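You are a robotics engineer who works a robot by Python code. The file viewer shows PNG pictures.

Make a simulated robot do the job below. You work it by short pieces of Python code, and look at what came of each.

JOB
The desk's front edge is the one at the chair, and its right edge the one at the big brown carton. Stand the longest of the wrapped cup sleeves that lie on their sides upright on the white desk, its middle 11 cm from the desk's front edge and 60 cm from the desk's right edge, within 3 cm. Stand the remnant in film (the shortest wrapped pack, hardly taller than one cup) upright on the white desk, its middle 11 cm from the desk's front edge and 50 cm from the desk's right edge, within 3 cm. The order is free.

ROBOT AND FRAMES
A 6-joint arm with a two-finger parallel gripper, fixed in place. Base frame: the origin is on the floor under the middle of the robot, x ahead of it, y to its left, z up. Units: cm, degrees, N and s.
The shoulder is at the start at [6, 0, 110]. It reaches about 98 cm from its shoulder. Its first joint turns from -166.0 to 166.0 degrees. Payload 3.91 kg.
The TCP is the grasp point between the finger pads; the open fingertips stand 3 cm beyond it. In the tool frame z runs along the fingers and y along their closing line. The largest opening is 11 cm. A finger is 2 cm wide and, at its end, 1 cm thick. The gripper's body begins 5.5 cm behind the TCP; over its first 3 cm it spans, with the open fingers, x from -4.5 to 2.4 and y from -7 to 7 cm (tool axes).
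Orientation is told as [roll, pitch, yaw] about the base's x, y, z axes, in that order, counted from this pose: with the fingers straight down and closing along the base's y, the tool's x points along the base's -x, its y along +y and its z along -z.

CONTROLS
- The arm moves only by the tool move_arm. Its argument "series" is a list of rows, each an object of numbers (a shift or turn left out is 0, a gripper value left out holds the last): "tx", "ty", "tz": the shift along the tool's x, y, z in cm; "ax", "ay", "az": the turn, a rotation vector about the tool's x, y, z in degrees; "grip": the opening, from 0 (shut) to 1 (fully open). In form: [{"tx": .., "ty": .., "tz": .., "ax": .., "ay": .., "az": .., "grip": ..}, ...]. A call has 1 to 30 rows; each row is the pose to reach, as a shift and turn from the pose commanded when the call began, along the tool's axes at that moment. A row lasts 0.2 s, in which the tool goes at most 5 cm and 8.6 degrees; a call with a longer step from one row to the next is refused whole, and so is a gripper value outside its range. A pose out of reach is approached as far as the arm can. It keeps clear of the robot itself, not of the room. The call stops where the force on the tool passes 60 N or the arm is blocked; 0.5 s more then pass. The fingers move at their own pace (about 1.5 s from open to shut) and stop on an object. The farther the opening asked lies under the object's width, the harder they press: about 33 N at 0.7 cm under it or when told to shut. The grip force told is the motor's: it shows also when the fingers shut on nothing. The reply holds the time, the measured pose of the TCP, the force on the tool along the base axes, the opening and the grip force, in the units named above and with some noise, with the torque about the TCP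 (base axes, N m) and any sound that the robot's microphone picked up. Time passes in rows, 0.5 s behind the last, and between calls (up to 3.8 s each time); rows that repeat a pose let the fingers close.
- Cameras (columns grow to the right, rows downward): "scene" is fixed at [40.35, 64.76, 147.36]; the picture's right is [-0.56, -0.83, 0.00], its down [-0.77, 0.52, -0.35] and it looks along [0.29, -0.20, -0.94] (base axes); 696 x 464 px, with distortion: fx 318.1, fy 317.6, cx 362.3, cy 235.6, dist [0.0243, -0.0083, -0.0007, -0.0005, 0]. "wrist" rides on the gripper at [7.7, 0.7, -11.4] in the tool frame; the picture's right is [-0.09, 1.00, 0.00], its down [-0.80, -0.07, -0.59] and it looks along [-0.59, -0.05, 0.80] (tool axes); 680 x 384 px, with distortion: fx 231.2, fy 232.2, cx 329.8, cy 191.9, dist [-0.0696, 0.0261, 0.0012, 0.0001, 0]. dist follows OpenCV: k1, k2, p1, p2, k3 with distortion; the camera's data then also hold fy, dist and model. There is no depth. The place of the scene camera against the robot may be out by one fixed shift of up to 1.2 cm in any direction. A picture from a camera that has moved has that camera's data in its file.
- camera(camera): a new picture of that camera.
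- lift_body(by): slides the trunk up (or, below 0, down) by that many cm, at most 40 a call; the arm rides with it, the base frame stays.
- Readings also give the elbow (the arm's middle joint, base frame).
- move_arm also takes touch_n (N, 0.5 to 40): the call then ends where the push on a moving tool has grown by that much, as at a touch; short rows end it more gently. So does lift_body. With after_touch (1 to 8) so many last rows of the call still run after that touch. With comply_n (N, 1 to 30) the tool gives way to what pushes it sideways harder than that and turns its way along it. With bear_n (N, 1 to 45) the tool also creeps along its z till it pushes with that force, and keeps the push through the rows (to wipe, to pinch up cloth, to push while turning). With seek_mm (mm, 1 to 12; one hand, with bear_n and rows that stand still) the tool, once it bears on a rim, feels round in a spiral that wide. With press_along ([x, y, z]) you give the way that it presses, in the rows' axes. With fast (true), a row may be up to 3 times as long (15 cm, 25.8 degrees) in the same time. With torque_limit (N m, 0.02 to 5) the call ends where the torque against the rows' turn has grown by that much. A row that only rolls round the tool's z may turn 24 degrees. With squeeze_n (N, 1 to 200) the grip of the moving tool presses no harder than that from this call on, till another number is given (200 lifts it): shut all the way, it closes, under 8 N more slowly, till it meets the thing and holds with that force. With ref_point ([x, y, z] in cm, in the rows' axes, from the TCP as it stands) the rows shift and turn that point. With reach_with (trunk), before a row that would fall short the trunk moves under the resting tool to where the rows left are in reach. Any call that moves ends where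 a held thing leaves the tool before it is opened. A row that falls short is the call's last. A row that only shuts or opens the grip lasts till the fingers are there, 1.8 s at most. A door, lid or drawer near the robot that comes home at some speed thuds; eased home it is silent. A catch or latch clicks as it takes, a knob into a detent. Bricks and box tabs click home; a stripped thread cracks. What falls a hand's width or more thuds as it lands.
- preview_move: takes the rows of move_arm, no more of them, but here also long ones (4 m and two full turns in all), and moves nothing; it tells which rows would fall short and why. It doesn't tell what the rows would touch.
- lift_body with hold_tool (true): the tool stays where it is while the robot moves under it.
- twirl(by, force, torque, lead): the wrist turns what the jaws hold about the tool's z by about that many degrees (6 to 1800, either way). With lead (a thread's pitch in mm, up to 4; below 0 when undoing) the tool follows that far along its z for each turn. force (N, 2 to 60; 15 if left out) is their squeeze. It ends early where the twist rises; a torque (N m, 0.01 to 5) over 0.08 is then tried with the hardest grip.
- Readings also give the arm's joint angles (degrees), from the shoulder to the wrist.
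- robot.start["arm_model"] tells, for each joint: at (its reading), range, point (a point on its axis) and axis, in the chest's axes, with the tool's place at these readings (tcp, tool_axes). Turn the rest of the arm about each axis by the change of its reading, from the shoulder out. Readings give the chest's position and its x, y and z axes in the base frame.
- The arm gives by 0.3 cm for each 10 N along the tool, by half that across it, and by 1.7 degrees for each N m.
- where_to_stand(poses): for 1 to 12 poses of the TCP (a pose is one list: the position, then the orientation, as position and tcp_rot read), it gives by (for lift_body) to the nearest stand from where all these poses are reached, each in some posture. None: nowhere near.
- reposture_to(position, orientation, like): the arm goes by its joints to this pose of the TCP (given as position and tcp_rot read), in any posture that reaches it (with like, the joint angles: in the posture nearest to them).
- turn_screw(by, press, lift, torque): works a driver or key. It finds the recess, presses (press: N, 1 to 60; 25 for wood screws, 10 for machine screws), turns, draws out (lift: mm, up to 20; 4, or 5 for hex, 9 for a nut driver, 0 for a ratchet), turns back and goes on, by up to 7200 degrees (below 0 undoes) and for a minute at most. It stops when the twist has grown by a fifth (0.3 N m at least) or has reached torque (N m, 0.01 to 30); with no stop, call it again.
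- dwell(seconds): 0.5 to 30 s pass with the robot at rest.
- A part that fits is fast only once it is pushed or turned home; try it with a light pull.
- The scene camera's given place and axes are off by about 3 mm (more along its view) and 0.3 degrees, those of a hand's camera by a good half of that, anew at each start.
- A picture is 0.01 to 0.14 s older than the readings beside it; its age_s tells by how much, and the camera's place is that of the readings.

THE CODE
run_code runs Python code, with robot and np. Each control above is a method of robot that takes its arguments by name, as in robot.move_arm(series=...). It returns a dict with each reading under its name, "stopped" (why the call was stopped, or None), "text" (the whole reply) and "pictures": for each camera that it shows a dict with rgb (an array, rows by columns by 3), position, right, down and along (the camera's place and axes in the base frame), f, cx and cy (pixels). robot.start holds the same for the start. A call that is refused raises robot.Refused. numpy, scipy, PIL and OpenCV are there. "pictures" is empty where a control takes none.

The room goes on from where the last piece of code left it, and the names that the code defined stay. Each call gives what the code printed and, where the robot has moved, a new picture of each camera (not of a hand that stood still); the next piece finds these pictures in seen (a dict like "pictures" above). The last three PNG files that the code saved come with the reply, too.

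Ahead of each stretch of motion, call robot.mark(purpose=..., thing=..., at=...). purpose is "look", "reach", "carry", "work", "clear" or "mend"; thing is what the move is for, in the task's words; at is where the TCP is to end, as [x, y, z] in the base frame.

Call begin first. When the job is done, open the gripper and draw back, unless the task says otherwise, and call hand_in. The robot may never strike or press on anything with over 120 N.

Request:
begin()

```text
The code runs in /workdir/runs/start0.
time_s: 0.0
position: [39.34, 33.29, 103.66]
tcp_rot: [0.0, -0.1, -0.1]
force: [0.0, 0.1, -0.4]
torque: [0.01, 0.01, -0.01]
finger_gap: 10.99
grip_force: 0.0
joint angles: [-44.8, 20.2, 0.0, 112.1, 0.0, 47.8, 44.8]
elbow: [18.33, 12.07, 146.57]
trunk travel left (down, up): [-52.5, 8.5]
chest position: [-0.05, 0.06, 110.04]
chest axes: [[1.0, -0.0001, -0.0001], [0.0001, 1.0, -0.0001], [0.0001, 0.0001, 1.0]]
at 0 s; pictures: scene, wrist
```

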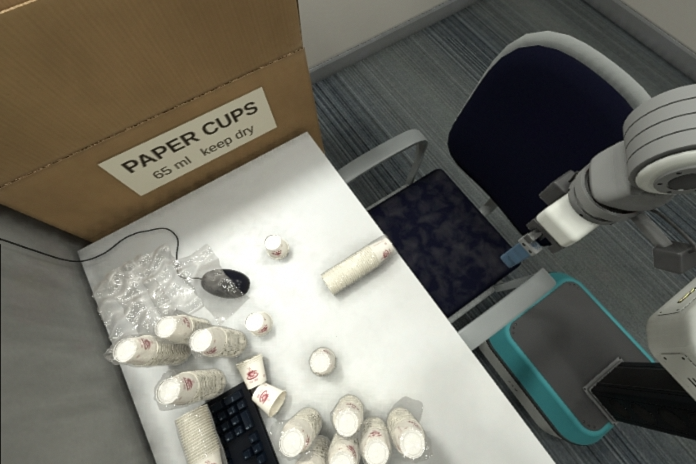

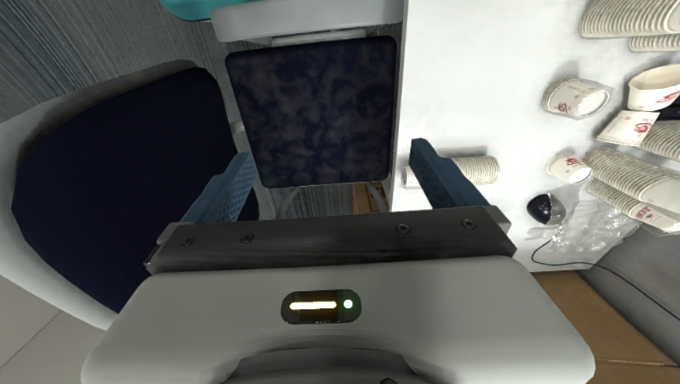

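```python
from PIL import Image
import cv2, json
st=robot.start
print({k:v for k,v in st.items() if k!='pictures'})
for n,p in st['pictures'].items():
    print(n,{k:v for k,v in p.items() if k!='rgb'})
s=st['pictures']['scene']['rgb']; w=st['pictures']['wrist']['rgb']
Image.fromarray(s).resize((696*2,464*2),Image.LANCZOS).save('s.png')
Image.fromarray(s[200:464,70:450]).resize((380*4,264*4),Image.LANCZOS).save('s2.png')
Image.fromarray(w[0:300,380:680]).resize((300*4,300*4),Image.LANCZOS).save('w2.png')
```

```text
{'stopped': None, 'text': 'time_s: 0.0\nposition: [39.34, 33.29, 103.66]\ntcp_rot: [0.0, -0.1, -0.1]\nforce: [0.0, 0.1, -0.4]\ntorque: [0.01, 0.01, -0.01]\nfinger_gap: 10.99\ngrip_force: 0.0\njoint angles: [-44.8, 20.2, 0.0, 112.1, 0.0, 47.8, 44.8]\nelbow: [18.33, 12.07, 146.57]\ntrunk travel left (down, up): [-52.5, 8.5]\nchest position: [-0.05, 0.06, 110.04]\nchest axes: [[1.0, -0.0001, -0.0001], [0.0001, 1.0, -0.0001], [0.0001, 0.0001, 1.0]]', 'time_s': 0.0, 'position': [39.34, 33.29, 103.66], 'tcp_rot': [0.0, -0.1, -0.1], 'force': [0.0, 0.1, -0.4], 'torque': [0.01, 0.01, -0.01], 'finger_gap': 10.99, 'grip_force': 0.0, 'joint angles': [-44.8, 20.2, 0.0, 112.1, 0.0, 47.8, 44.8], 'elbow': [18.33, 12.07, 146.57], 'trunk travel left (down, up)': [-52.5, 8.5], 'chest position': [-0.05, 0.06, 110.04], 'chest axes': [[1.0, -0.0001, -0.0001], [0.0001, 1.0, -0.0001], [0.0001, 0.0001, 1.0]], 'arm_model': {'at': [-44.84, 20.17, 0.0, 112.06, 0.0, 47.77, 44.84], 'range': [[-164.0, 164.0], [-84.0, 118.0], [0.0, 0.0], [2.0, 147.0], [-164.0, 164.0], [-115.0, 115.0], [-172.0, 172.0]], 'point': [[5.99, -0.01, -15.98], [5.99, -0.01, 0.02], [8.92, 2.91, 11.28], [18.28, 12.22, 36.26], [26.3, 20.19, 31.1], [39.51, 33.33, 14.19], [39.51, 33.33, 7.19]], 'axis': [[0.0001, 0.0001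, -1.0], [-0.7052, 0.709, 0.0], [0.0, 0.0, 0.0], [-0.7052, 0.709, 0.0], [0.5251, 0.5222, -0.6721], [-0.7052, 0.709, 0.0], [0.0001, 0.0, -1.0]], 'slides': [False, False, False, False, False, False, False], 'tcp': [39.51, 33.33, -6.31], 'tool_axes': [[-1.0, 0.0, -0.0001], [0.0, 1.0, 0.0], [0.0001, 0.0, -1.0]]}}
scene {'position': array([ 40.35,  64.76, 147.36]), 'right': array([-0.5601, -0.8284,  0.    ]), 'down': array([-0.7747,  0.5237, -0.3544]), 'along': array([ 0.2936, -0.1985, -0.9351]), 'f': 318.1, 'cx': 362.3, 'cy': 235.6, 'fy': 317.6, 'dist': array([ 0.0243, -0.0083, -0.0007, -0.0005,  0.    ]), 'model': 'radial', 'age_s': 0.047}
wrist {'position': array([ 31.88,  34.  , 115.1 ]), 'right': array([ 0.0877,  0.9961, -0.001 ]), 'down': array([ 0.8012, -0.0699,  0.5942]), 'along': array([ 0.5919, -0.0529, -0.8043]), 'f': 231.2, 'cx': 329.8, 'cy': 191.9, 'fy': 232.2, 'dist': array([-0.0696,  0.0261,  0.0012,  0.0001,  0.    ]), 'model': 'radial', 'age_s': 0.032}
at 0 s; pictures: s.png, s2.png, w2.png
```

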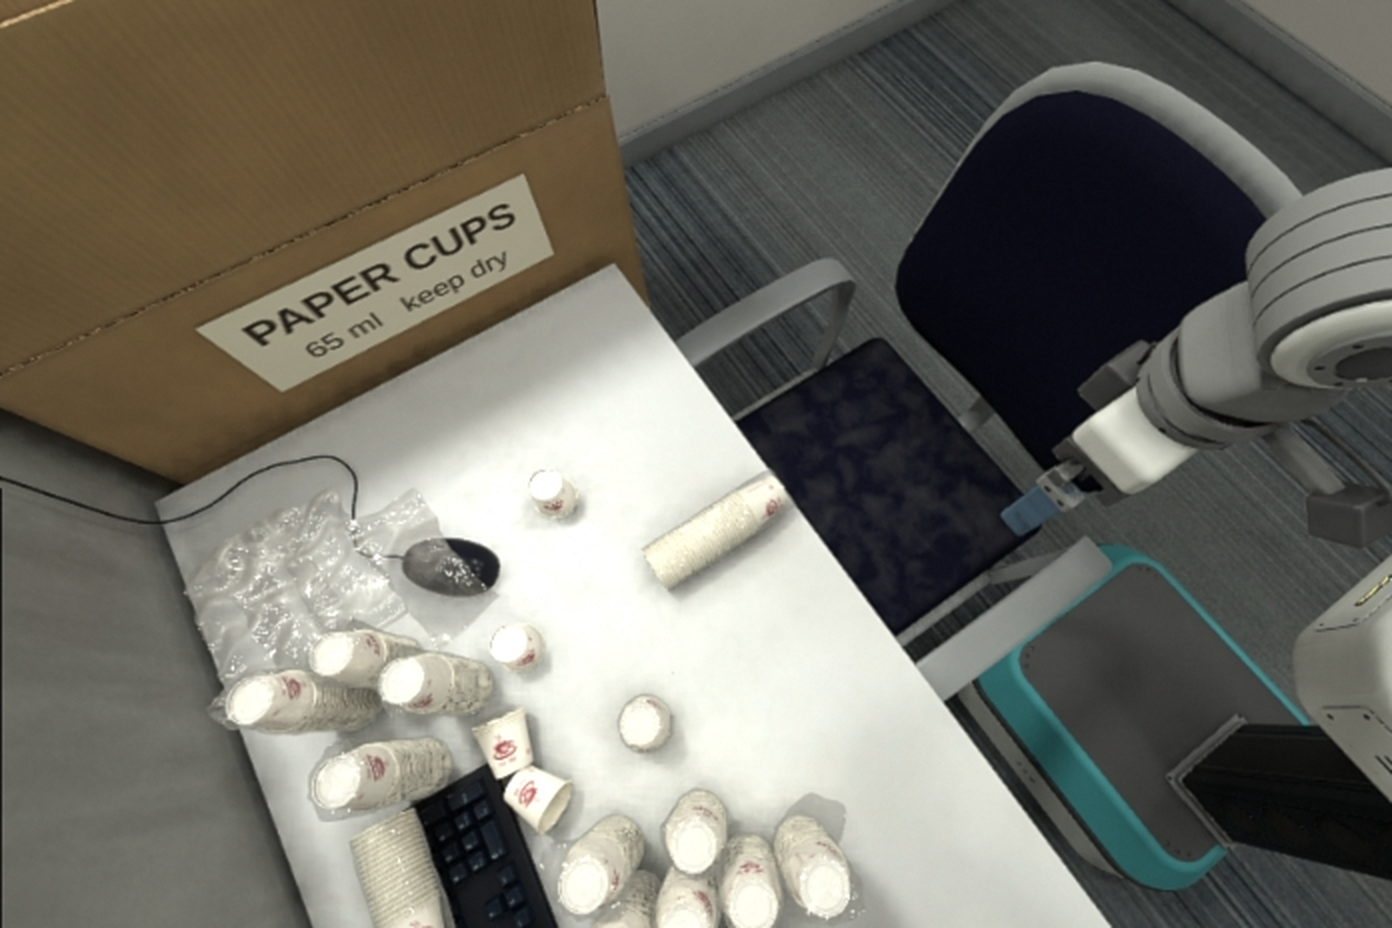

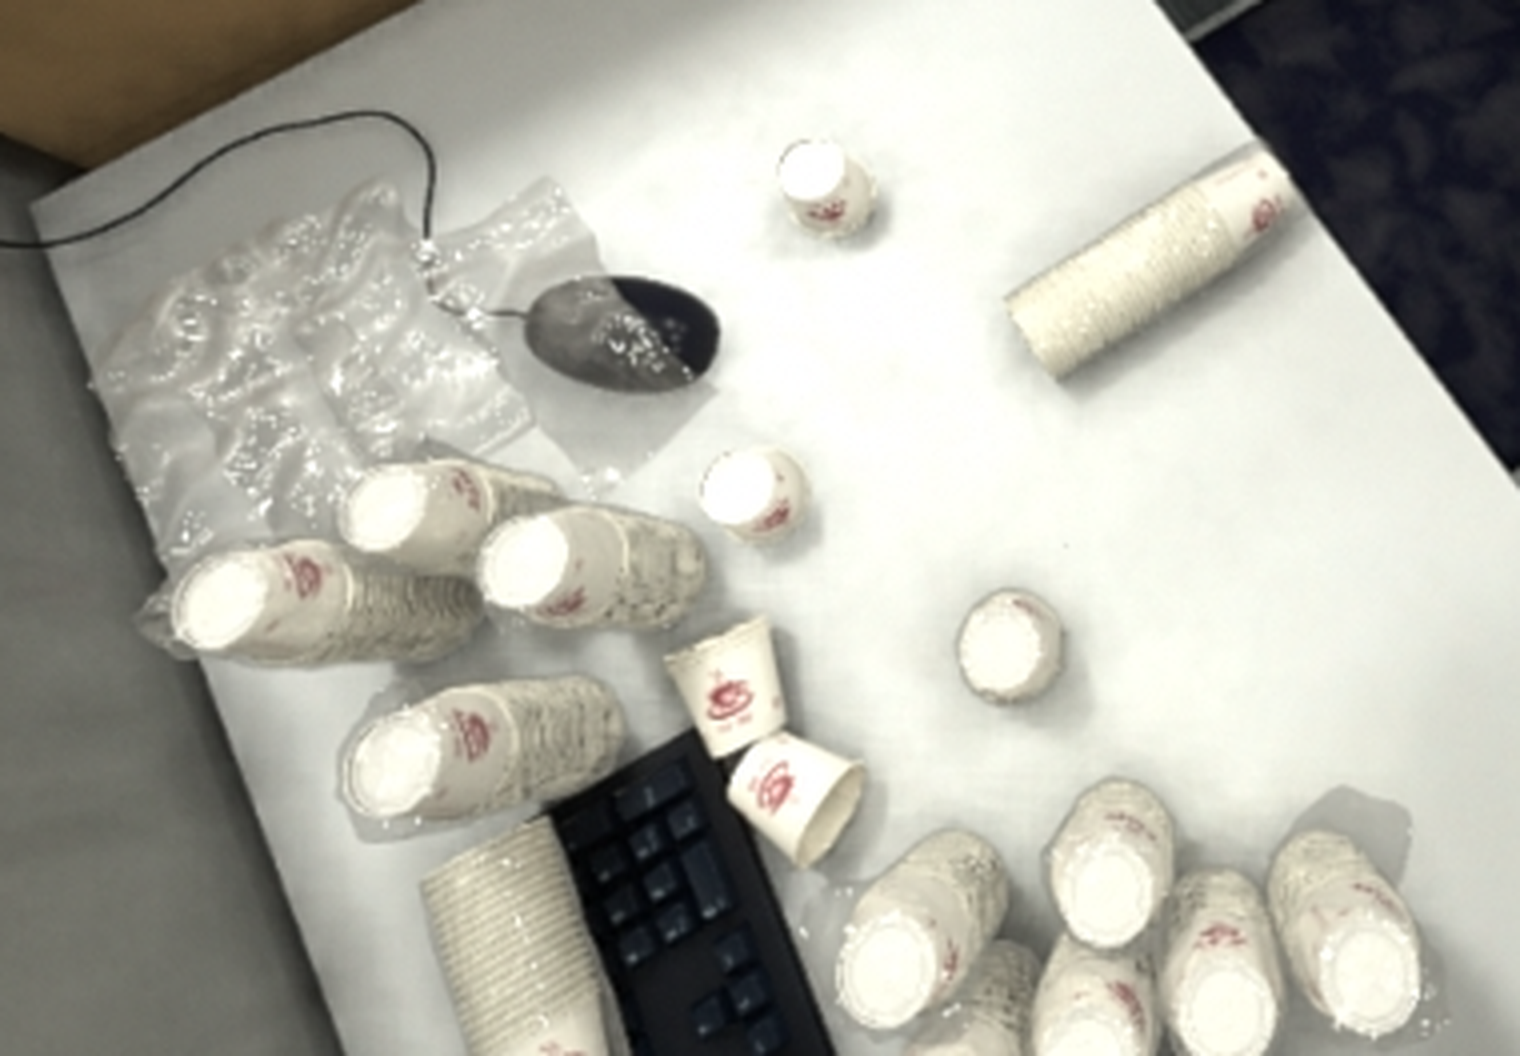

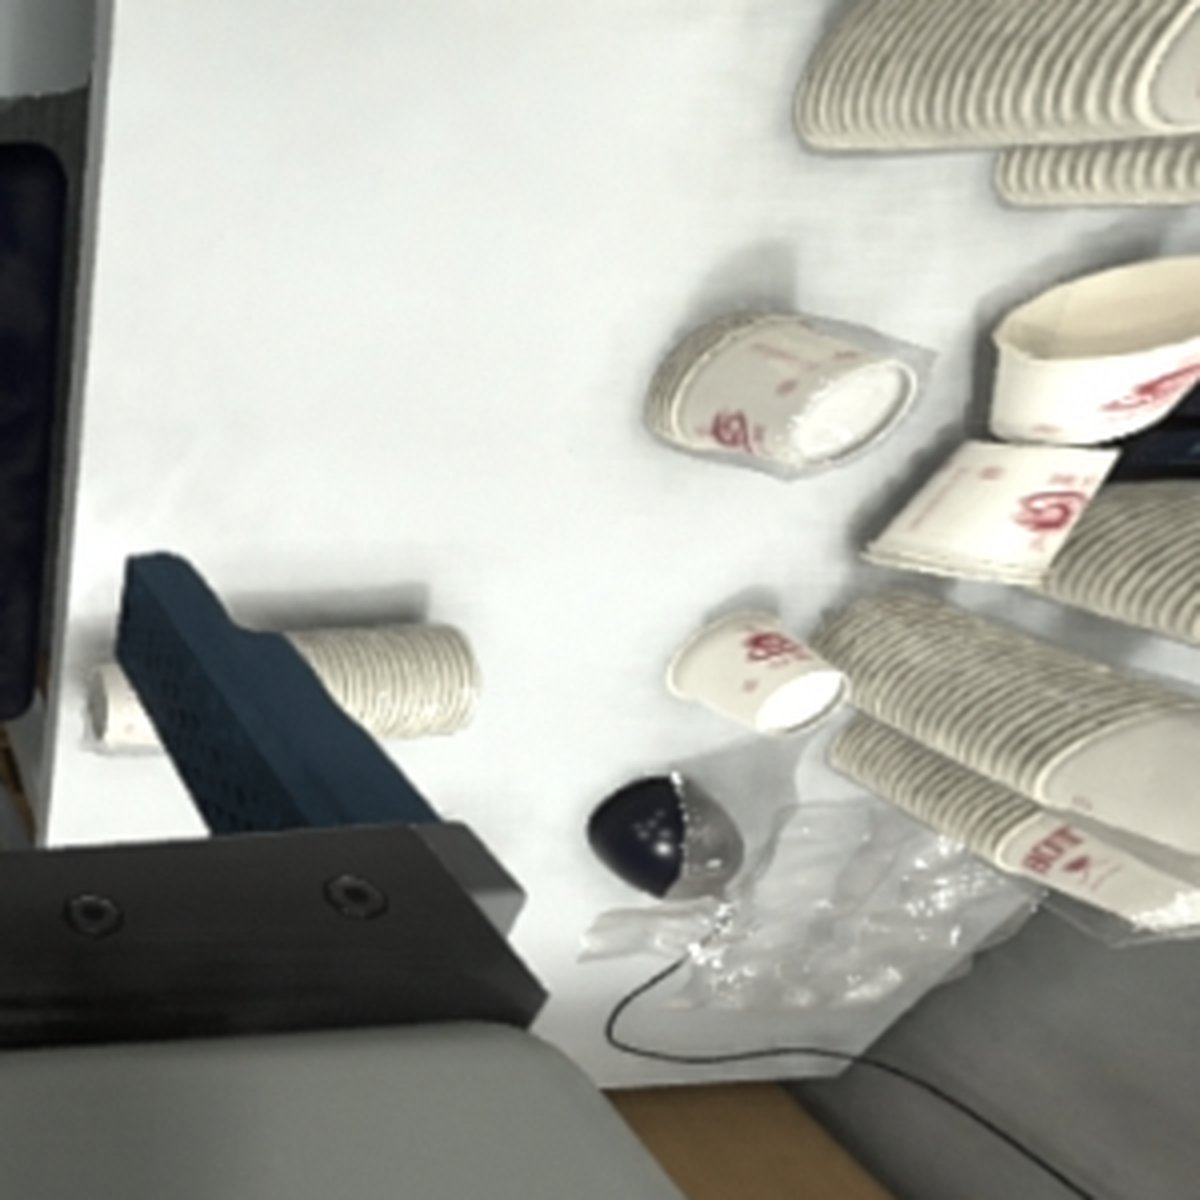

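```python
def K(p): return np.array([[p['f'],0,p['cx']],[0,p['fy'],p['cy']],[0,0,1]])
def Rm(p): return np.array([p['right'],p['down'],p['along']])
def ray(p,u,v):
    q=cv2.undistortPointsIter(np.array([[[u,v]]],float),K(p),np.array(p['dist']),None,None,(3,100,1e-9))[0,0]
    d=Rm(p).T@np.array([q[0],q[1],1]); return d/np.linalg.norm(d)
def onz(p,u,v,z):
    d=ray(p,u,v); o=np.array(p['position']); return o+d*(z-o[2])/d[2]
def proj(p,X):
    X=np.atleast_2d(np.array(X,float)); c=(X-p['position'])@Rm(p).T
    uv,_=cv2.projectPoints(c,np.zeros(3),np.zeros(3),K(p),np.array(p['dist'])); return uv[:,0]
def tri(obs):
    A=np.zeros((3,3));b=np.zeros(3)
    for p,u,v in obs:
        d=ray(p,u,v);M=np.eye(3)-np.outer(d,d);A+=M;b+=M@p['position']
    X=np.linalg.solve(A,b)
    return X.round(2),[np.round(proj(p,X)[0]-[u,v],1) for p,u,v in obs]
S=st['pictures']['scene'];W=st['pictures']['wrist']
s2=lambda u,v:(S,70+(u+.5)/4-.5,200+(v+.5)/4-.5)
w2=lambda u,v:(W,380+(u+.5)/4-.5,(v+.5)/4-.5)
print('back right corner',tri([s2(31,205),w2(838,1074)]))
print('remnant top',tri([s2(998,655),w2(852,412)]))
print('cup top',tri([s2(738,488),w2(800,701)]))
print('mouse cable',tri([s2(527,315),w2(722,908)]))
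for z in (72,74,75,76):
    print(z,'corner FR',onz(S,306.5,131.5,z).round(1),'front',onz(S,555,463,z).round(1),'BR',onz(S,77.5,251,z).round(1),'back',onz(S,156,463,z).round(1))
    print('   wrist front',onz(W,408,0,z).round(1),onz(W,392,210,z).round(1), 'right',onz(W,532,272,z).round(1),onz(W,589,268,z).round(1))
Image.fromarray(s[350:464,140:300]).resize((160*7,114*7),Image.BICUBIC).save('s2.png')
Image.fromarray(s[210:310,300:420]).resize((120*9,100*9),Image.BICUBIC).save('s3.png')
```

```text
back right corner (array([ 97.4 , 107.47,  74.6 ]), [array([-0. ,  1.3]), array([-0.8,  0.8])])
remnant top (array([44.08, 72.39, 80.55]), [array([-0.1, -0.5]), array([ 0.5, -0.6])])
cup top (array([58.43, 79.55, 79.19]), [array([0. , 0.3]), array([-0.3,  0.3])])
mouse cable (array([73.93, 85.07, 77.76]), [array([ 0., -1.]), array([ 0.6, -0.7])])
72 corner FR [99.6 44.1 72. ] front [ 2.9 44.2 72. ] BR [ 99.7 108.9  72. ] back [ 47.  109.3  72. ]
   wrist front [29.6 45.8 72. ] [70.4 46.  72. ] right [101.7  94.5  72. ] [101.1 112.1  72. ]
74 corner FR [98.  44.6 74. ] front [ 3.9 44.7 74. ] BR [ 98.1 107.7  74. ] back [ 46.8 108.1  74. ]
   wrist front [29.7 45.2 74. ] [68.7 45.4 74. ] right [98.5 91.7 74. ] [ 97.9 108.5  74. ]
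75 corner FR [97.2 44.9 75. ] front [ 4.4 45.  75. ] BR [ 97.4 107.1  75. ] back [ 46.7 107.5  75. ]
   wrist front [29.8 44.9 75. ] [67.8 45.2 75. ] right [96.9 90.3 75. ] [ 96.3 106.7  75. ]
76 corner FR [96.5 45.2 76. ] front [ 4.9 45.3 76. ] BR [ 96.6 106.5  76. ] back [ 46.6 106.9  76. ]
   wrist front [29.8 44.7 76. ] [66.9 44.9 76. ] right [95.2 88.9 76. ] [ 94.7 104.8  76. ]
at 0 s; pictures: s2.png, s3.png
```

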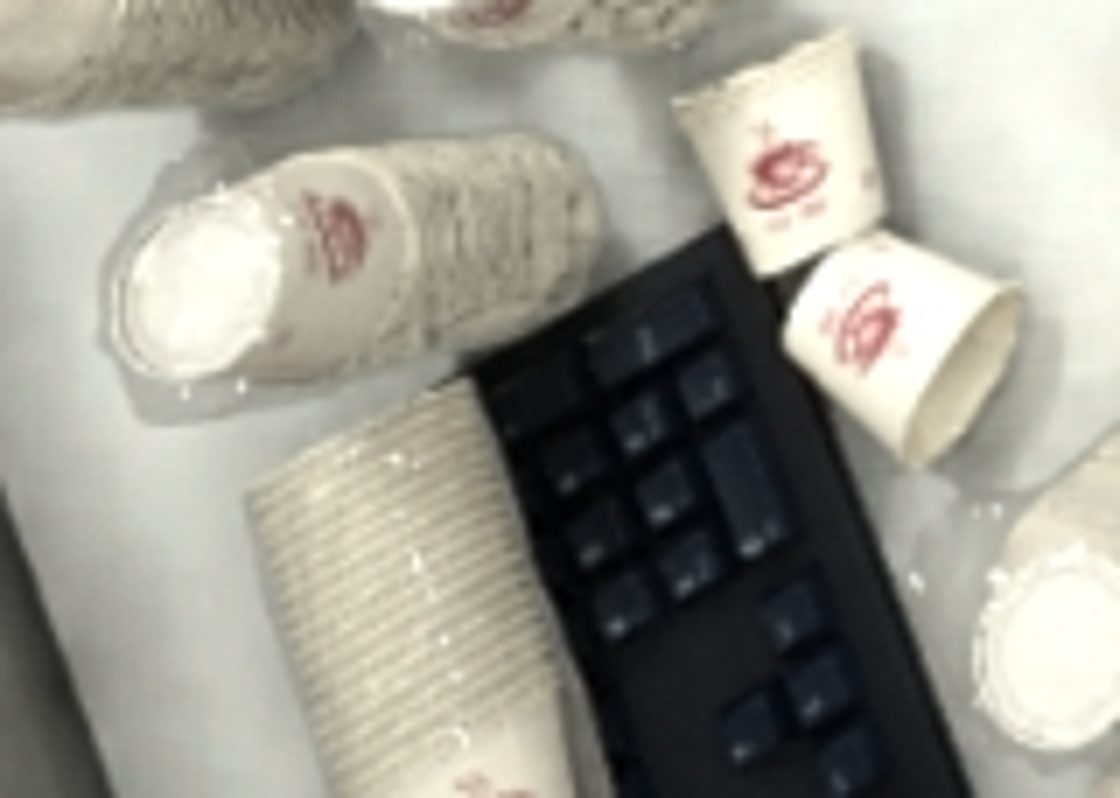

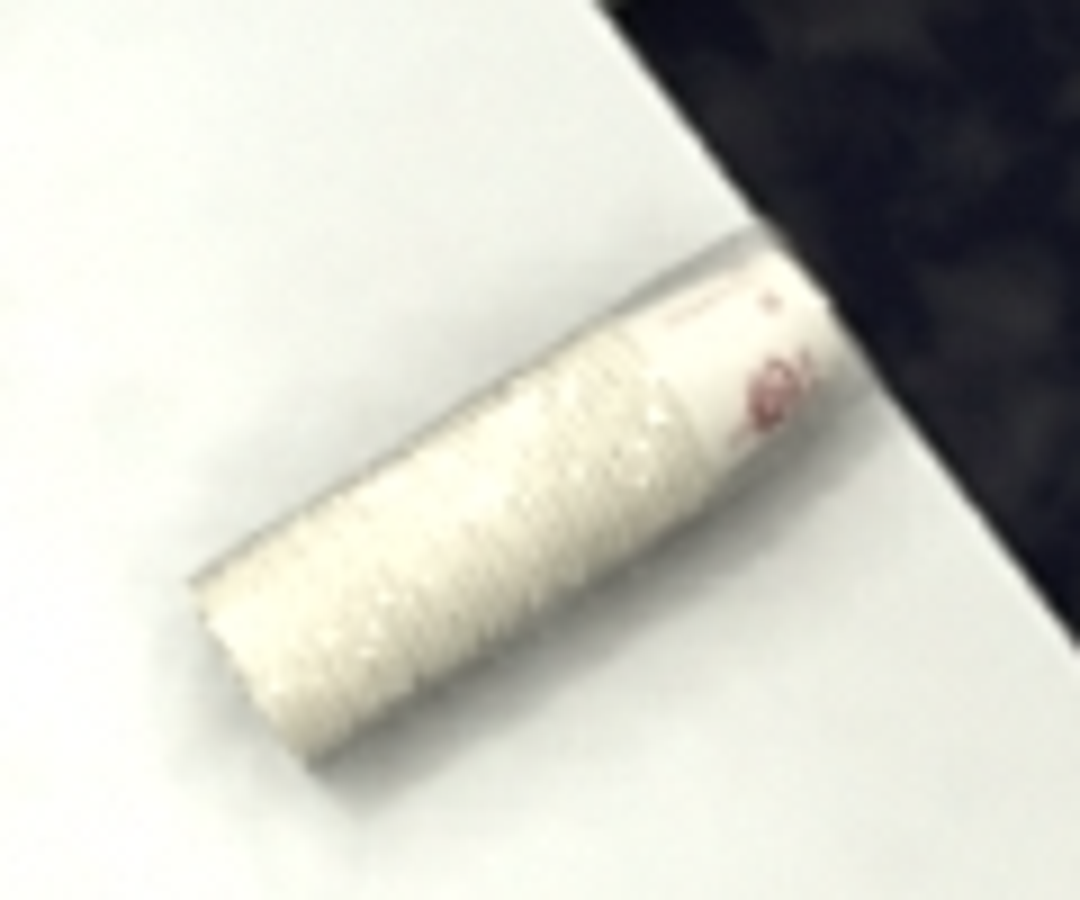

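```python
def ortho(p,z,x0,x1,y0,y1,sc=10,fn='o.png',grid=10):
    xs=np.arange(x0,x1,1/sc);ys=np.arange(y1,y0,-1/sc)
    X,Y=np.meshgrid(xs,ys);P=np.c_[X.ravel(),Y.ravel(),np.full(X.size,z)]
    c=(P-p['position'])@Rm(p).T
    a=c[:,0]/c[:,2];b=c[:,1]/c[:,2];r2=a*a+b*b;k1,k2,p1,p2,k3=p['dist']
    f=1+k1*r2+k2*r2*r2
    u=(a*f+2*p1*a*b+p2*(r2+2*a*a))*p['f']+p['cx'];v=(b*f+p1*(r2+2*b*b)+2*p2*a*b)*p['fy']+p['cy']
    bad=(c[:,2]<=0)|(r2>4);u[bad]=-10
    im=cv2.remap(p['rgb'],u.reshape(X.shape).astype('f'),v.reshape(X.shape).astype('f'),cv2.INTER_CUBIC)
    im=np.ascontiguousarray(im)
    for x in range(int(np.ceil(x0/grid))*grid,int(x1),grid):
        for y in range(int(np.ceil(y0/grid))*grid,int(y1),grid):
            cv2.drawMarker(im,(int((x-x0)*sc),int((y1-y)*sc)),(255,0,0),cv2.MARKER_CROSS,8,1)
        cv2.putText(im,str(x),(int((x-x0)*sc)-8,12),0,.45,(255,0,0),1)
    for y in range(int(np.ceil(y0/grid))*grid,int(y1),grid): cv2.putText(im,str(y),(0,int((y1-y)*sc)+4),0,.45,(255,0,0),1)
    Image.fromarray(im).save(fn)
ortho(S,77.8,0,105,35,115,12)
s3=lambda u,v:(300+(u+.5)/9-.5,210+(v+.5)/9-.5)
for q in [(190,585),(312,765),(780,248),(850,350),(620,325),(712,480)]: print(onz(S,*s3(*q),77.8).round(1))
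s7=lambda u,v:(140+(u+.5)/7-.5,350+(v+.5)/7-.5)
for q in [(245,495),(470,378),(335,790),(560,680)]: print(onz(S,*s7(*q),77.8).round(1))
```

```text
[59.7 62.9 77.8]
[54.2 62.8 77.8]
[58.7 45.6 77.8]
[55.5 45.7 77.8]
[59.3 50.2 77.8]
[54.6 50.6 77.8]
[ 51.  100.5  77.8]
[50.2 94.4 77.8]
[ 43.3 101.1  77.8]
[42.3 95.3 77.8]
at 0 s; pictures: o.png
```

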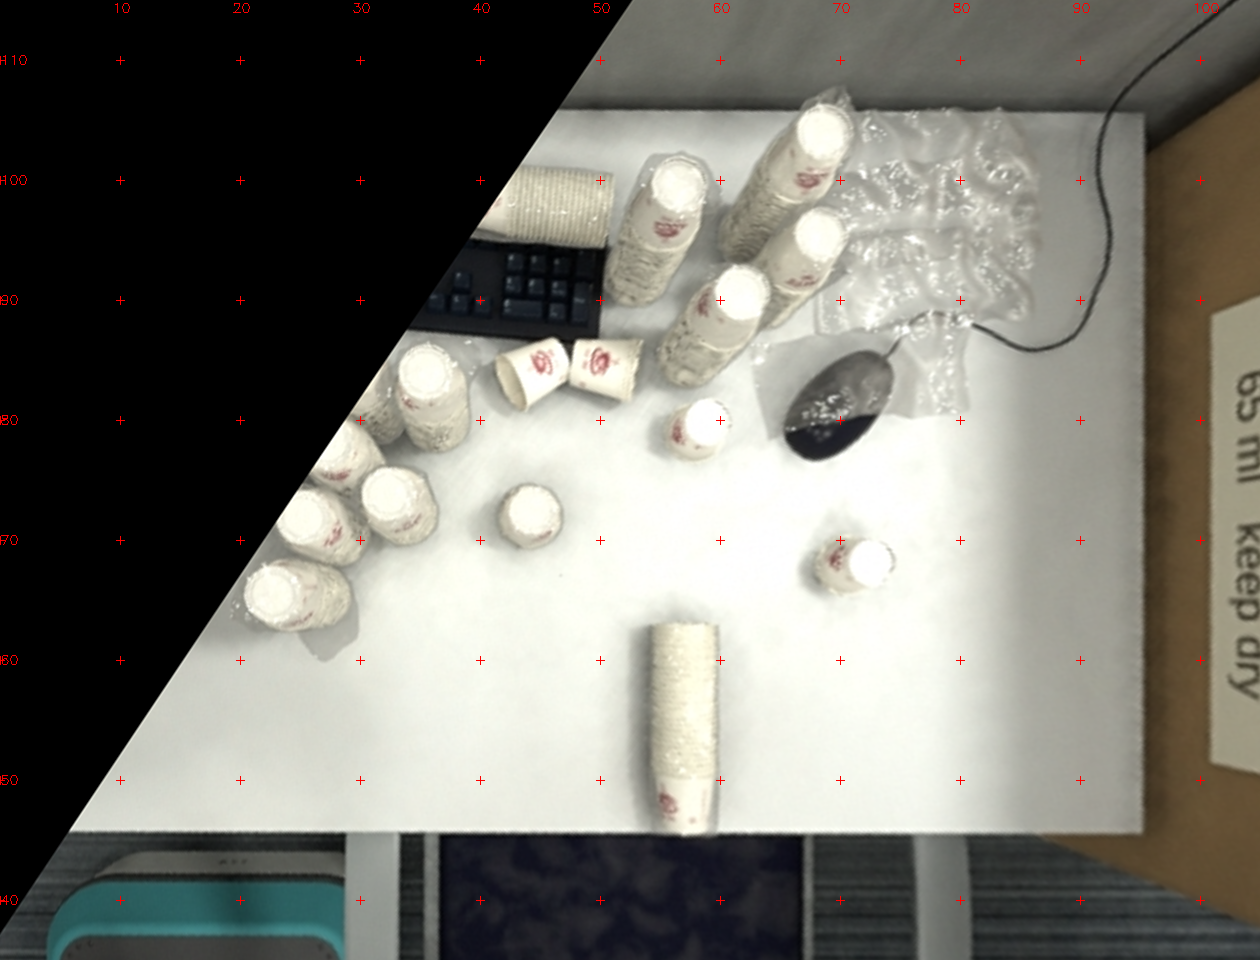

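```python
from scipy.spatial.transform import Rotation as Rot, Slerp
from scipy.interpolate import PchipInterpolator
R0=np.diag([-1.,1,-1])
def RR(rpy): return Rot.from_euler('xyz',rpy,degrees=True).as_matrix()@R0
last=st
def rows_from(poses,base=None):
    b=base or last; p0=np.array(b['position']);Rb=RR(b['tcp_rot']);out=[]
    for p,R,g in poses:
        t=Rb.T@(np.array(p)-p0);a=Rot.from_matrix(Rb.T@R).as_rotvec(degrees=True)
        r=dict(tx=t[0],ty=t[1],tz=t[2],ax=a[0],ay=a[1],az=a[2])
        if g is not None: r['grip']=g
        out.append({k:float(v) for k,v in r.items()})
    return out
def path(wps,v=3.5,w=7.0,g0=None,g1=None,nmin=3):
    # wps: [x,y,z,roll,pitch,yaw]; a smooth curve from the present pose, eased at both ends
    Q=np.array([list(last['position'])+list(last['tcp_rot'])]+[list(x) for x in wps],float)
    def dist(a,b): return max(np.linalg.norm(a[:3]-b[:3])/v,Rot.from_matrix(RR(a[3:]).T@RR(b[3:])).magnitude()*57.3/w,1e-6)
    s=np.r_[0,np.cumsum([dist(a,b) for a,b in zip(Q[:-1],Q[1:])])]
    f=PchipInterpolator(s,Q);ss=np.linspace(0,s[-1],300);D=f(ss)
    L=np.r_[0,np.cumsum([dist(a,b) for a,b in zip(D[:-1],D[1:])])]
    n=max(nmin,int(np.ceil(L[-1]+1.5)))
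    sp=np.minimum(1,np.minimum(np.arange(1,n+1),np.arange(n,0,-1))/2.5);c=np.cumsum(sp)/sp.sum()*L[-1]
    P=f(np.interp(c,L,ss))
    return [(q[:3],RR(q[3:]),None if g1 is None else (g1 if g0 is None else g0+(g1-g0)*(i+1)/n)) for i,q in enumerate(P)]
def go(poses,**kw):
    global last
    last=robot.move_arm(series=rows_from(poses),**kw);print(last['text']);return last
for q in ([44.4,71,78.5,0,-45,105],[47.4,54.6,78.5,0,-45,90],[57,51.5,78.8,0,-45,90],[38.5,56,86,0,45,0]):
    print(q,robot.preview_move(series=rows_from([(q[:3],RR(q[3:]),None)]))['text'])
print(robot.where_to_stand(poses=[[44.4,71,78.5,0,-45,105],[47.4,54.6,78.5,0,-45,90],[57,51.5,78.8,0,-45,90],[38.5,56,86,0,45,0],[38.5,56,92,0,45,0]])['text'])
im=Image.fromarray(s[130:310,490:696]).resize((206*6,180*6),Image.BICUBIC);im.save('s2.png')
print((proj(S,[W['position'],st['position']])-[490,130])*6)
Image.fromarray(s[220:390,230:350]).resize((120*7,170*7),Image.BICUBIC).save('s3.png')
```

```text
[44.4, 71, 78.5, 0, -45, 105] every row is in reach
[47.4, 54.6, 78.5, 0, -45, 90] every row is in reach
[57, 51.5, 78.8, 0, -45, 90] every row is in reach
[38.5, 56, 86, 0, 45, 0] every row is in reach
by: -10.0
[[963.06362398 740.2873696 ]
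 [326.39858889 624.51941368]]
at 0 s; pictures: scene, wrist, s2.png, s3.png
```

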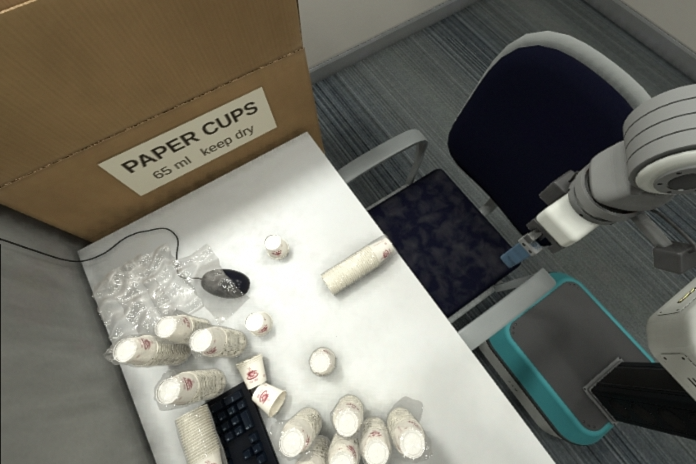

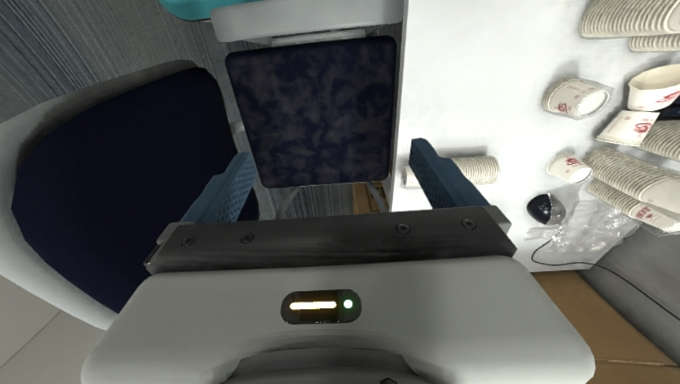

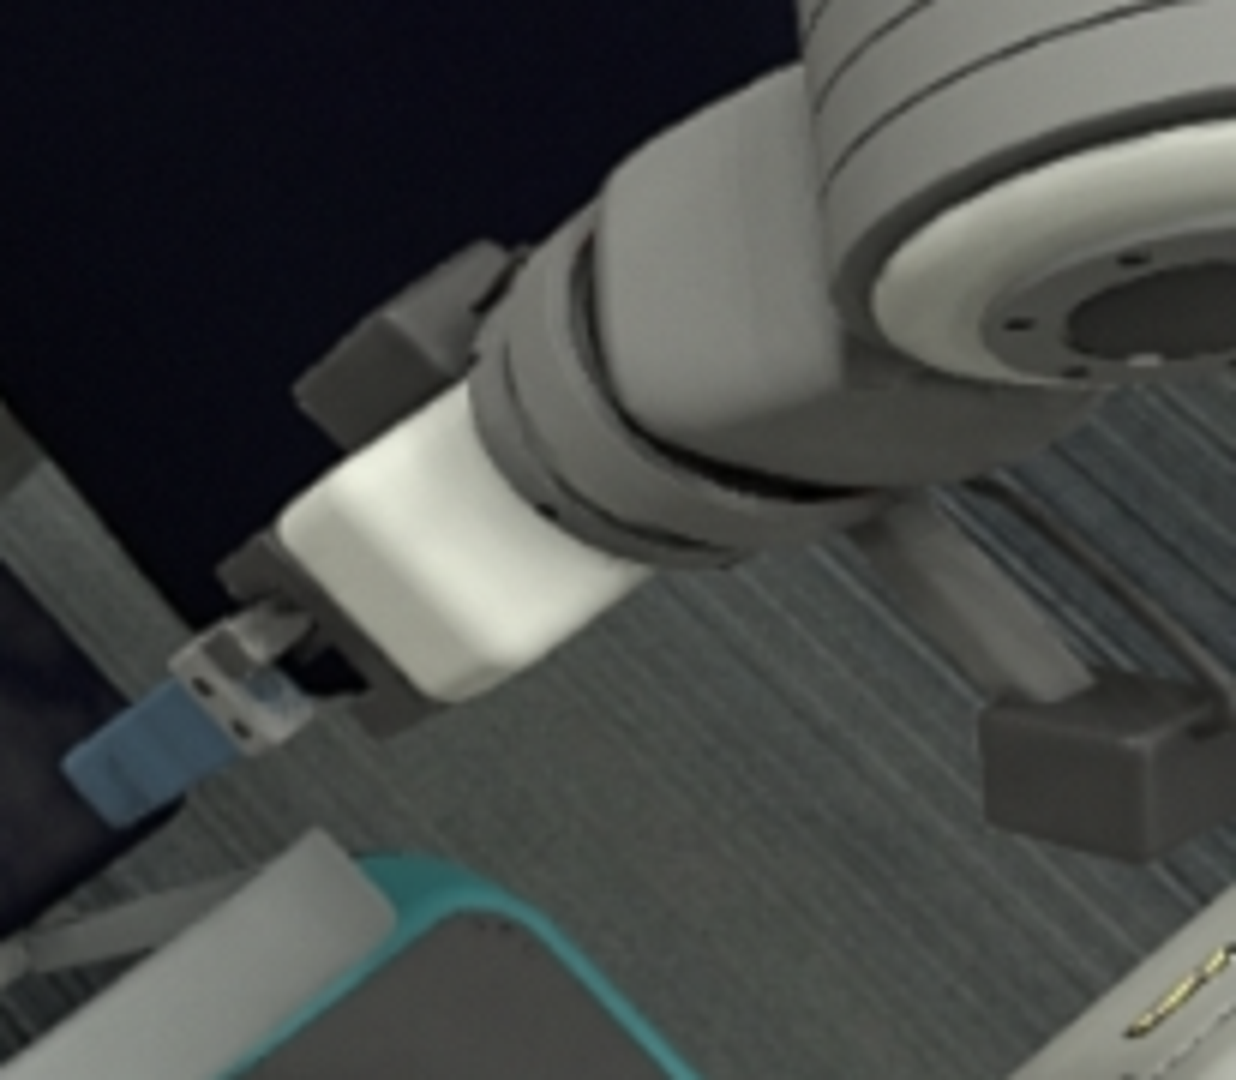

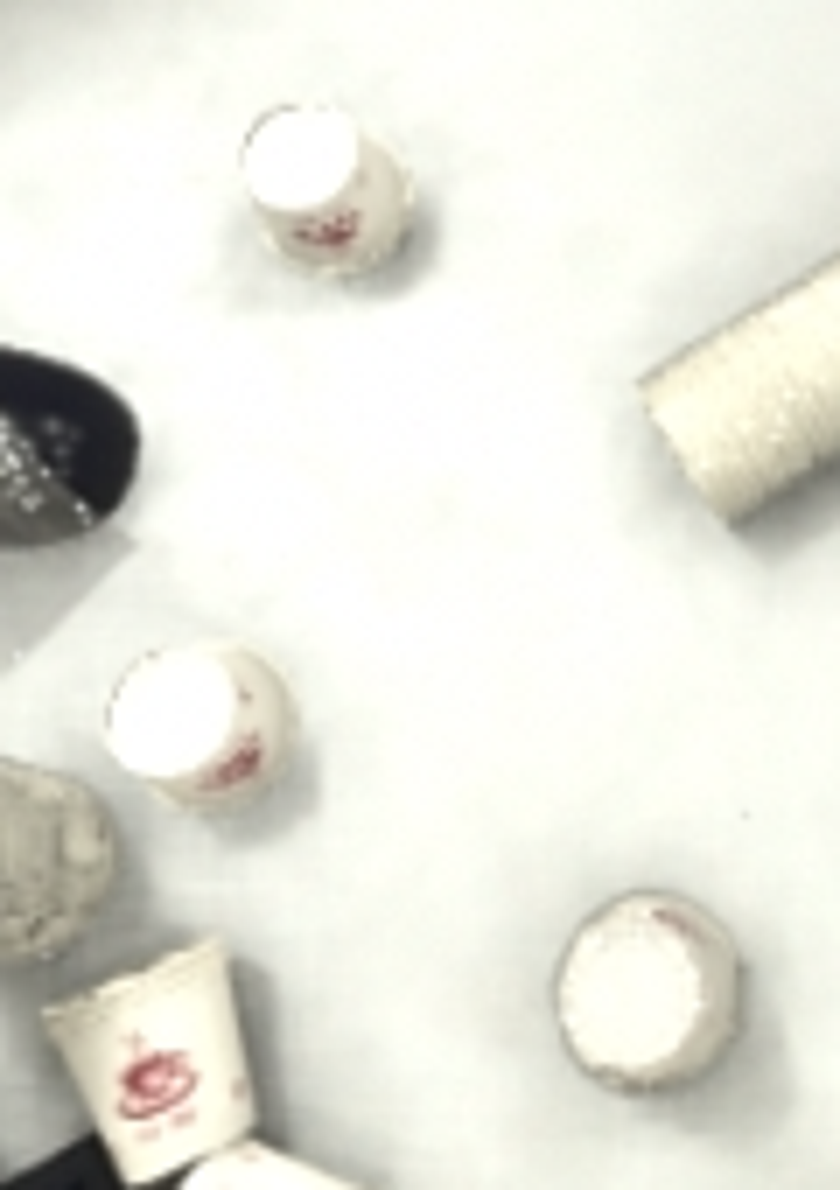

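```python
robot.mark(purpose="reach",thing="remnant in film",at=[44.4,71,78.5])
go(path([[43,50,104,0,-18,105]],w=7.5,g0=1,g1=0.75))
```

```text
time_s: 3.7
position: [43.29, 50.06, 103.87]
tcp_rot: [0.2, -18.0, 105.1]
force: [0.3, 0.1, -1.4]
torque: [0.0, -0.02, -0.01]
finger_gap: 8.2
grip_force: 0.1
joint angles: [-48.5, 34.5, 0.0, 89.1, 20.4, 48.2, -69.2]
elbow: [23.08, 19.28, 140.67]
joints allow a turn about the tool's z of: [240.0, -100.0]
trunk travel left (down, up): [-52.5, 8.5]
chest position: [-0.04, 0.07, 110.04]
chest axes: [[1.0, -0.0001, -0.0002], [0.0001, 1.0, -0.0001], [0.0002, 0.0001, 1.0]]
at 4 s; pictures: scene, wrist
```

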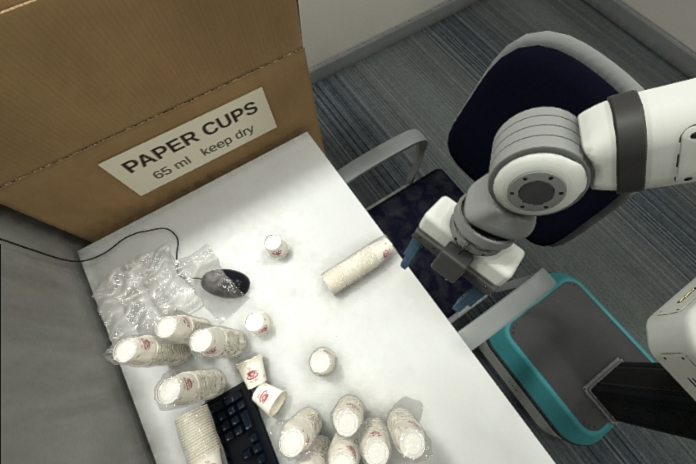

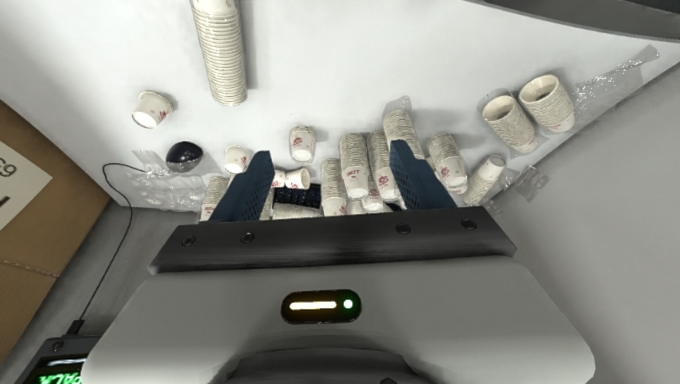

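```python
W1=seen['wrist'];S1=seen['scene']
print({k:v for k,v in W1.items() if k!='rgb'})
Image.fromarray(W1['rgb'][30:230,380:680][::-1,::-1]).resize((300*5,200*5),Image.BICUBIC).save('w2.png')
Image.fromarray(W1['rgb'][80:230,120:420][::-1,::-1]).resize((300*5,150*5),Image.BICUBIC).save('w3.png')
ortho(W1,77.8,-50,105,35,115,9)
```

```text
{'position': array([ 45.45,  39.43, 112.45]), 'right': array([-0.9833, -0.1793,  0.0303]), 'down': array([-0.0803,  0.5774,  0.8125]), 'along': array([-0.1632,  0.7966, -0.5821]), 'f': 231.2, 'cx': 329.8, 'cy': 191.9, 'fy': 232.2, 'dist': array([-0.0696,  0.0261,  0.0012,  0.0001,  0.    ]), 'model': 'radial', 'age_s': 0.03}
at 4 s; pictures: w2.png, w3.png, o.png
```

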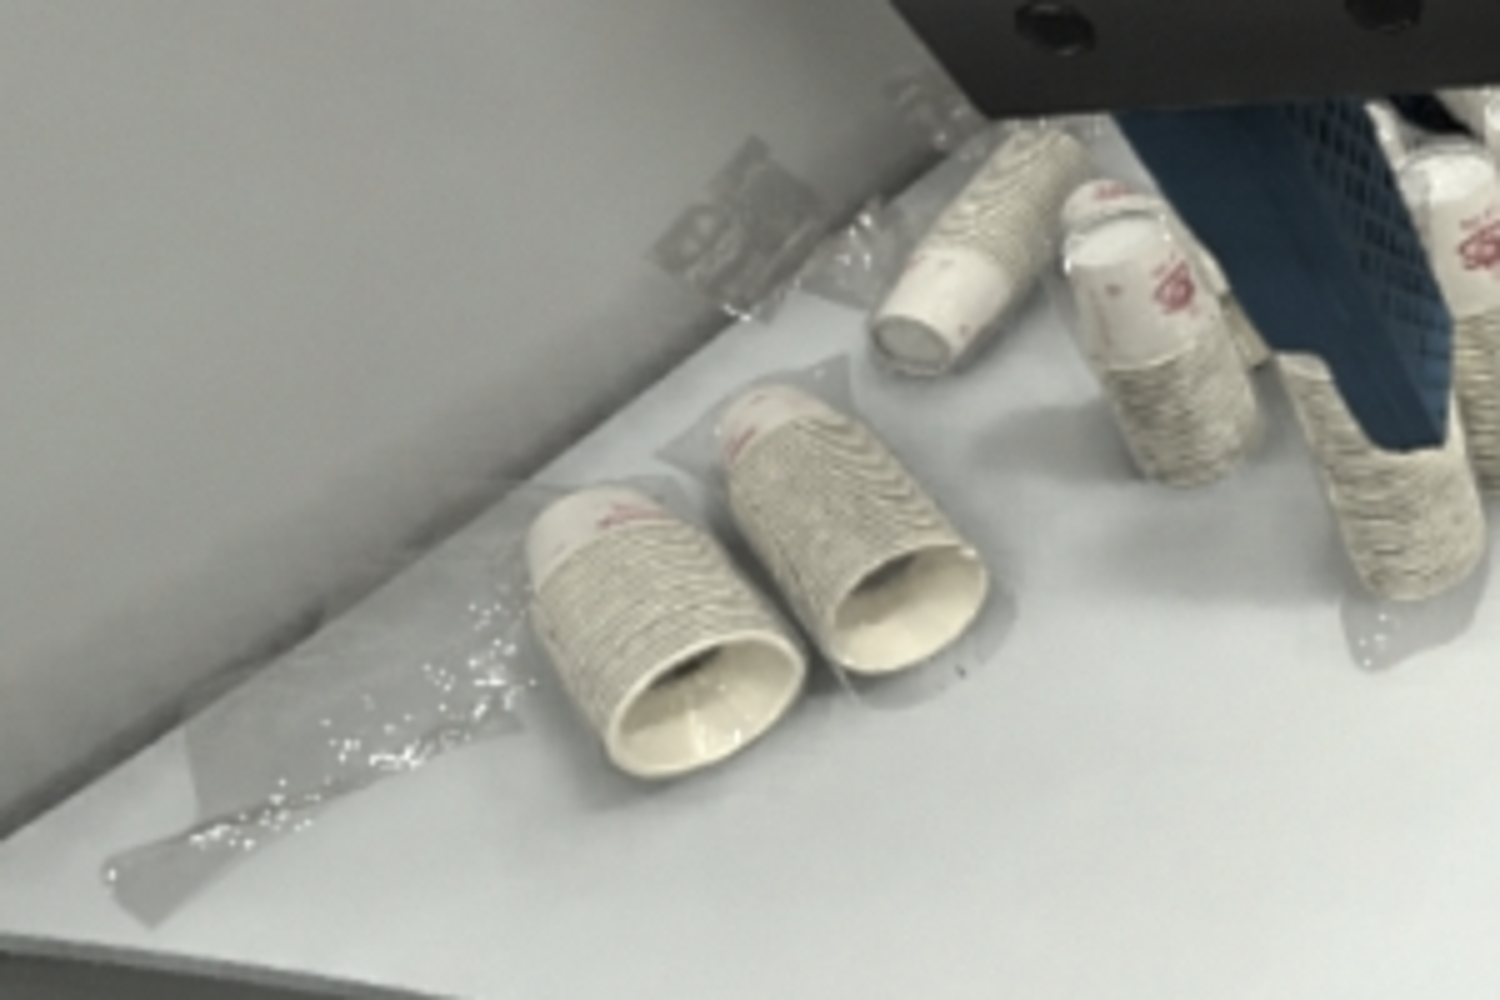

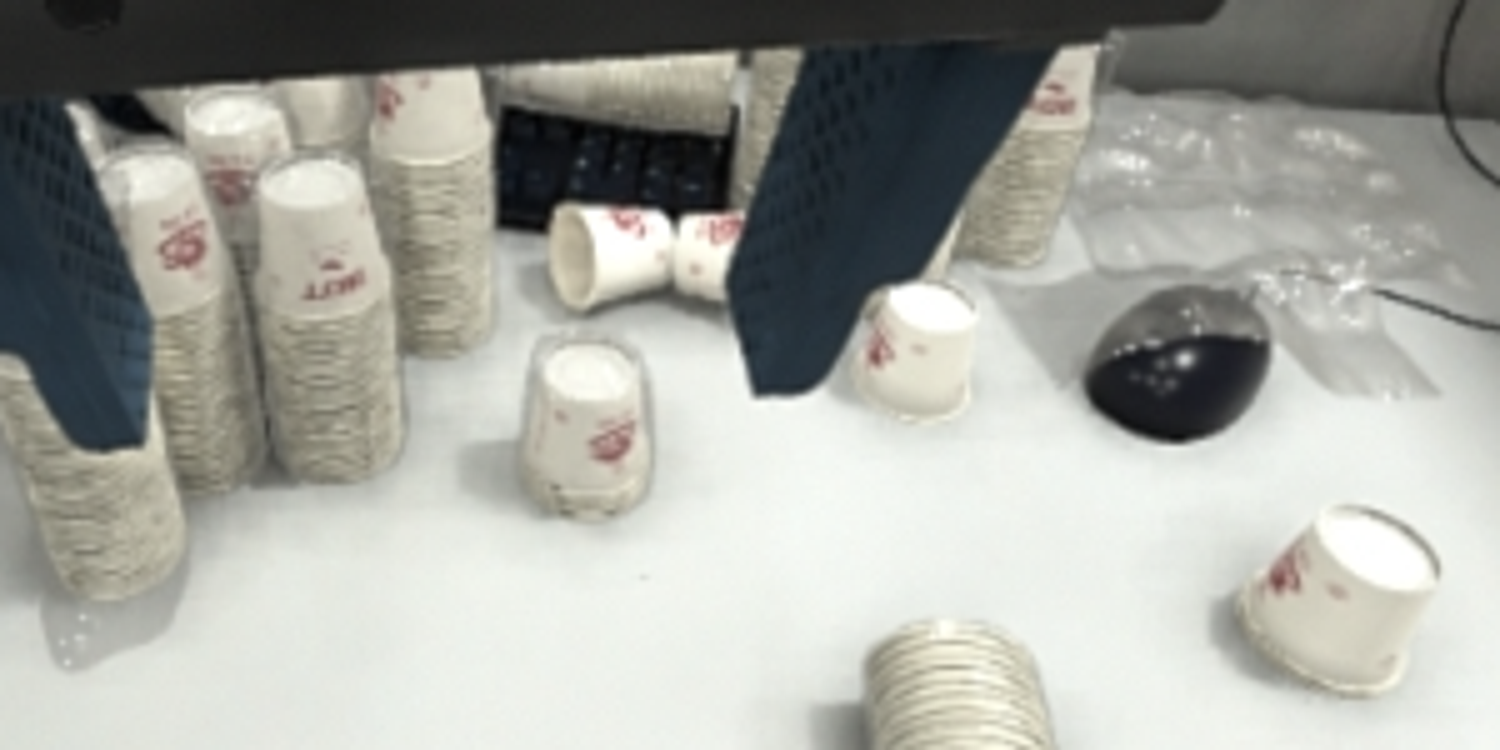

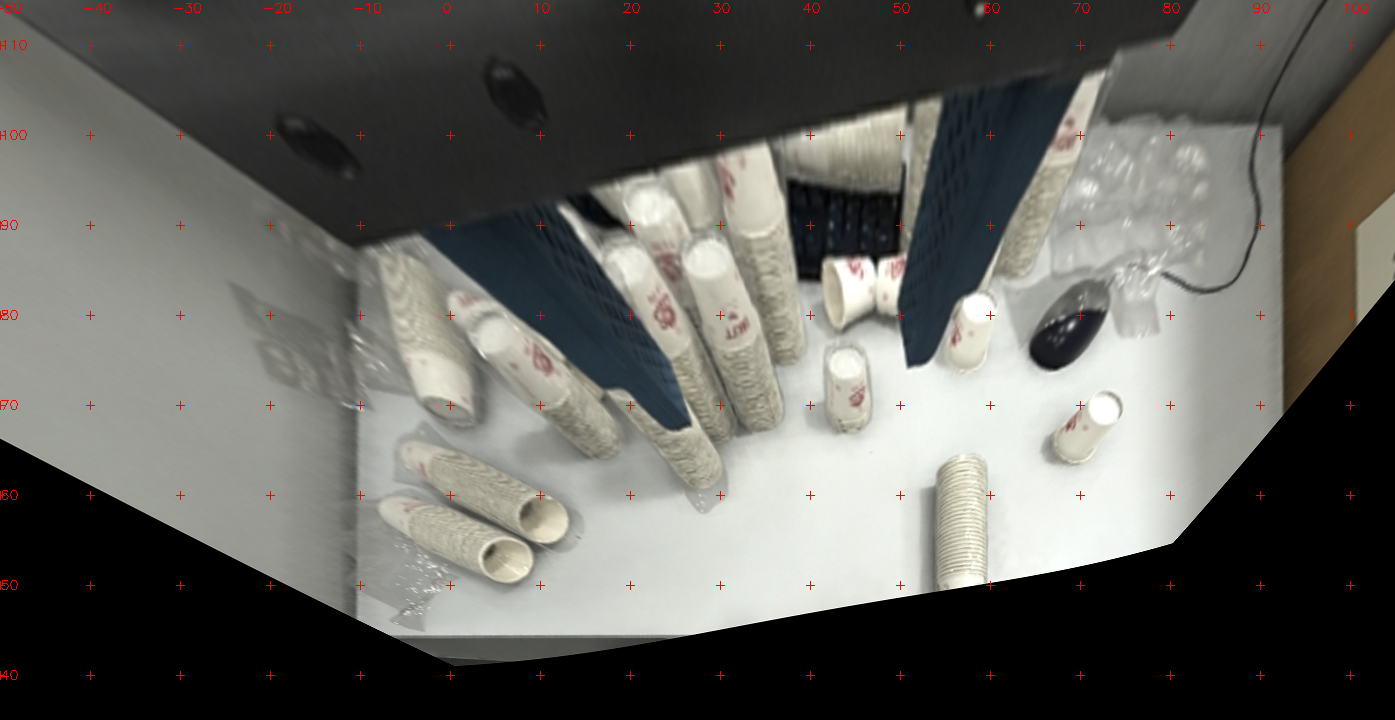

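```python
a2=lambda u,v:(W1,679-((u+.5)/5-.5),229-((v+.5)/5-.5))
a3=lambda u,v:(W1,419-((u+.5)/5-.5),229-((v+.5)/5-.5))
print('remnant top',tri([s2(998,655),w2(852,412),a3(591,368)]))
print('cup top',tri([s2(738,488),w2(800,701),a3(929,304)]))
print('cup2 top',tri([s2(812,168),a3(1378,548)]))
print('nb top',tri([s2(1109,895),a3(311,182)]))
print('nb2 top',tri([s2(1222,1005),a3(148,175)]))
print('speck',tri([s2(1066,546),a3(645,577)]))
print('corner',tri([s2(31,205),w2(838,1074),(W1,120.5,205.5)]))
def circ(c,ax,r,n=40):
    ax=np.array(ax,float);ax/=np.linalg.norm(ax);e1=np.cross(ax,[0.01,0.02,1] if abs(ax[2])<.9 else [1,0,0]);e1/=np.linalg.norm(e1);e2=np.cross(ax,e1)
    t=np.linspace(0,2*np.pi,n);return np.array(c)+r*(np.outer(np.cos(t),e1)+np.outer(np.sin(t),e2))
def overlay(p,box,sc,sleeves,fn,flip=True):
    u0,v0,u1,v1=box
    im=np.array(Image.fromarray(p['rgb'][v0:v1,u0:u1]).resize(((u1-u0)*sc,(v1-v0)*sc),Image.BICUBIC))
    for m,e in sleeves:
        m=np.array(m,float);e=np.array(e,float);ax=(e-m)/np.linalg.norm(e-m)
        print('len',np.linalg.norm(e-m).round(1))
        for c,r in ((m,2.75),(e-4.6*ax,2.75),(e,1.85)):
            uv=(proj(p,circ(c,ax,r))-[u0,v0]+.5)*sc-.5
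            cv2.polylines(im,[uv.round().astype(np.int32)],True,(255,0,0),1)
    Image.fromarray(im[::-1,::-1] if flip else im).save(fn)
overlay(W1,(440,60,600,220),7,[((6.2,52.7,77.8),(-4.8,57.6,77.8)),((10.3,57.2,77.8),(-2.9,64.1,77.8)),((-3,82.5,77.8),(0,69.7,77.8))],'w2.png')
overlay(W1,(170,0,340,230),5,[((56.9,62.7,77.8),(57.1,45.6,77.8)),((50.5,97,78.5),(38,98.6,78.5)),((44.2,72.3,75),(44.2,72.3,80.6))],'w3.png')
```

```text
remnant top (array([44.12, 72.41, 80.37]), [array([-0.2, -0.6]), array([-0.7, -0.7]), array([0.1, 0.7])])
cup top (array([58.36, 79.54, 79.13]), [array([0.3, 0.6]), array([-0.4, -0.1]), array([-0.7,  0.3])])
cup2 top (array([71.53, 68.01, 79.66]), [array([0.2, 0.8]), array([-1.4, -0.1])])
nb top (array([33.44, 72.52, 88.  ]), [array([-0.4, -0.4]), array([0.5, 0. ])])
nb2 top (array([27.97, 70.77, 89.01]), [array([-0.3, -0.2]), array([0.3, 0. ])])
speck (array([46.93, 67.19, 74.53]), [array([0. , 0.1]), array([-0.1,  0. ])])
corner (array([ 97.45, 107.6 ,  74.36]), [array([0.2, 1.7]), array([-1.2,  0.2]), array([-0.9,  0.5])])
len 12.0
len 14.9
len 13.1
len 17.1
len 12.6
len 5.6
at 4 s; pictures: w2.png, w3.png
```

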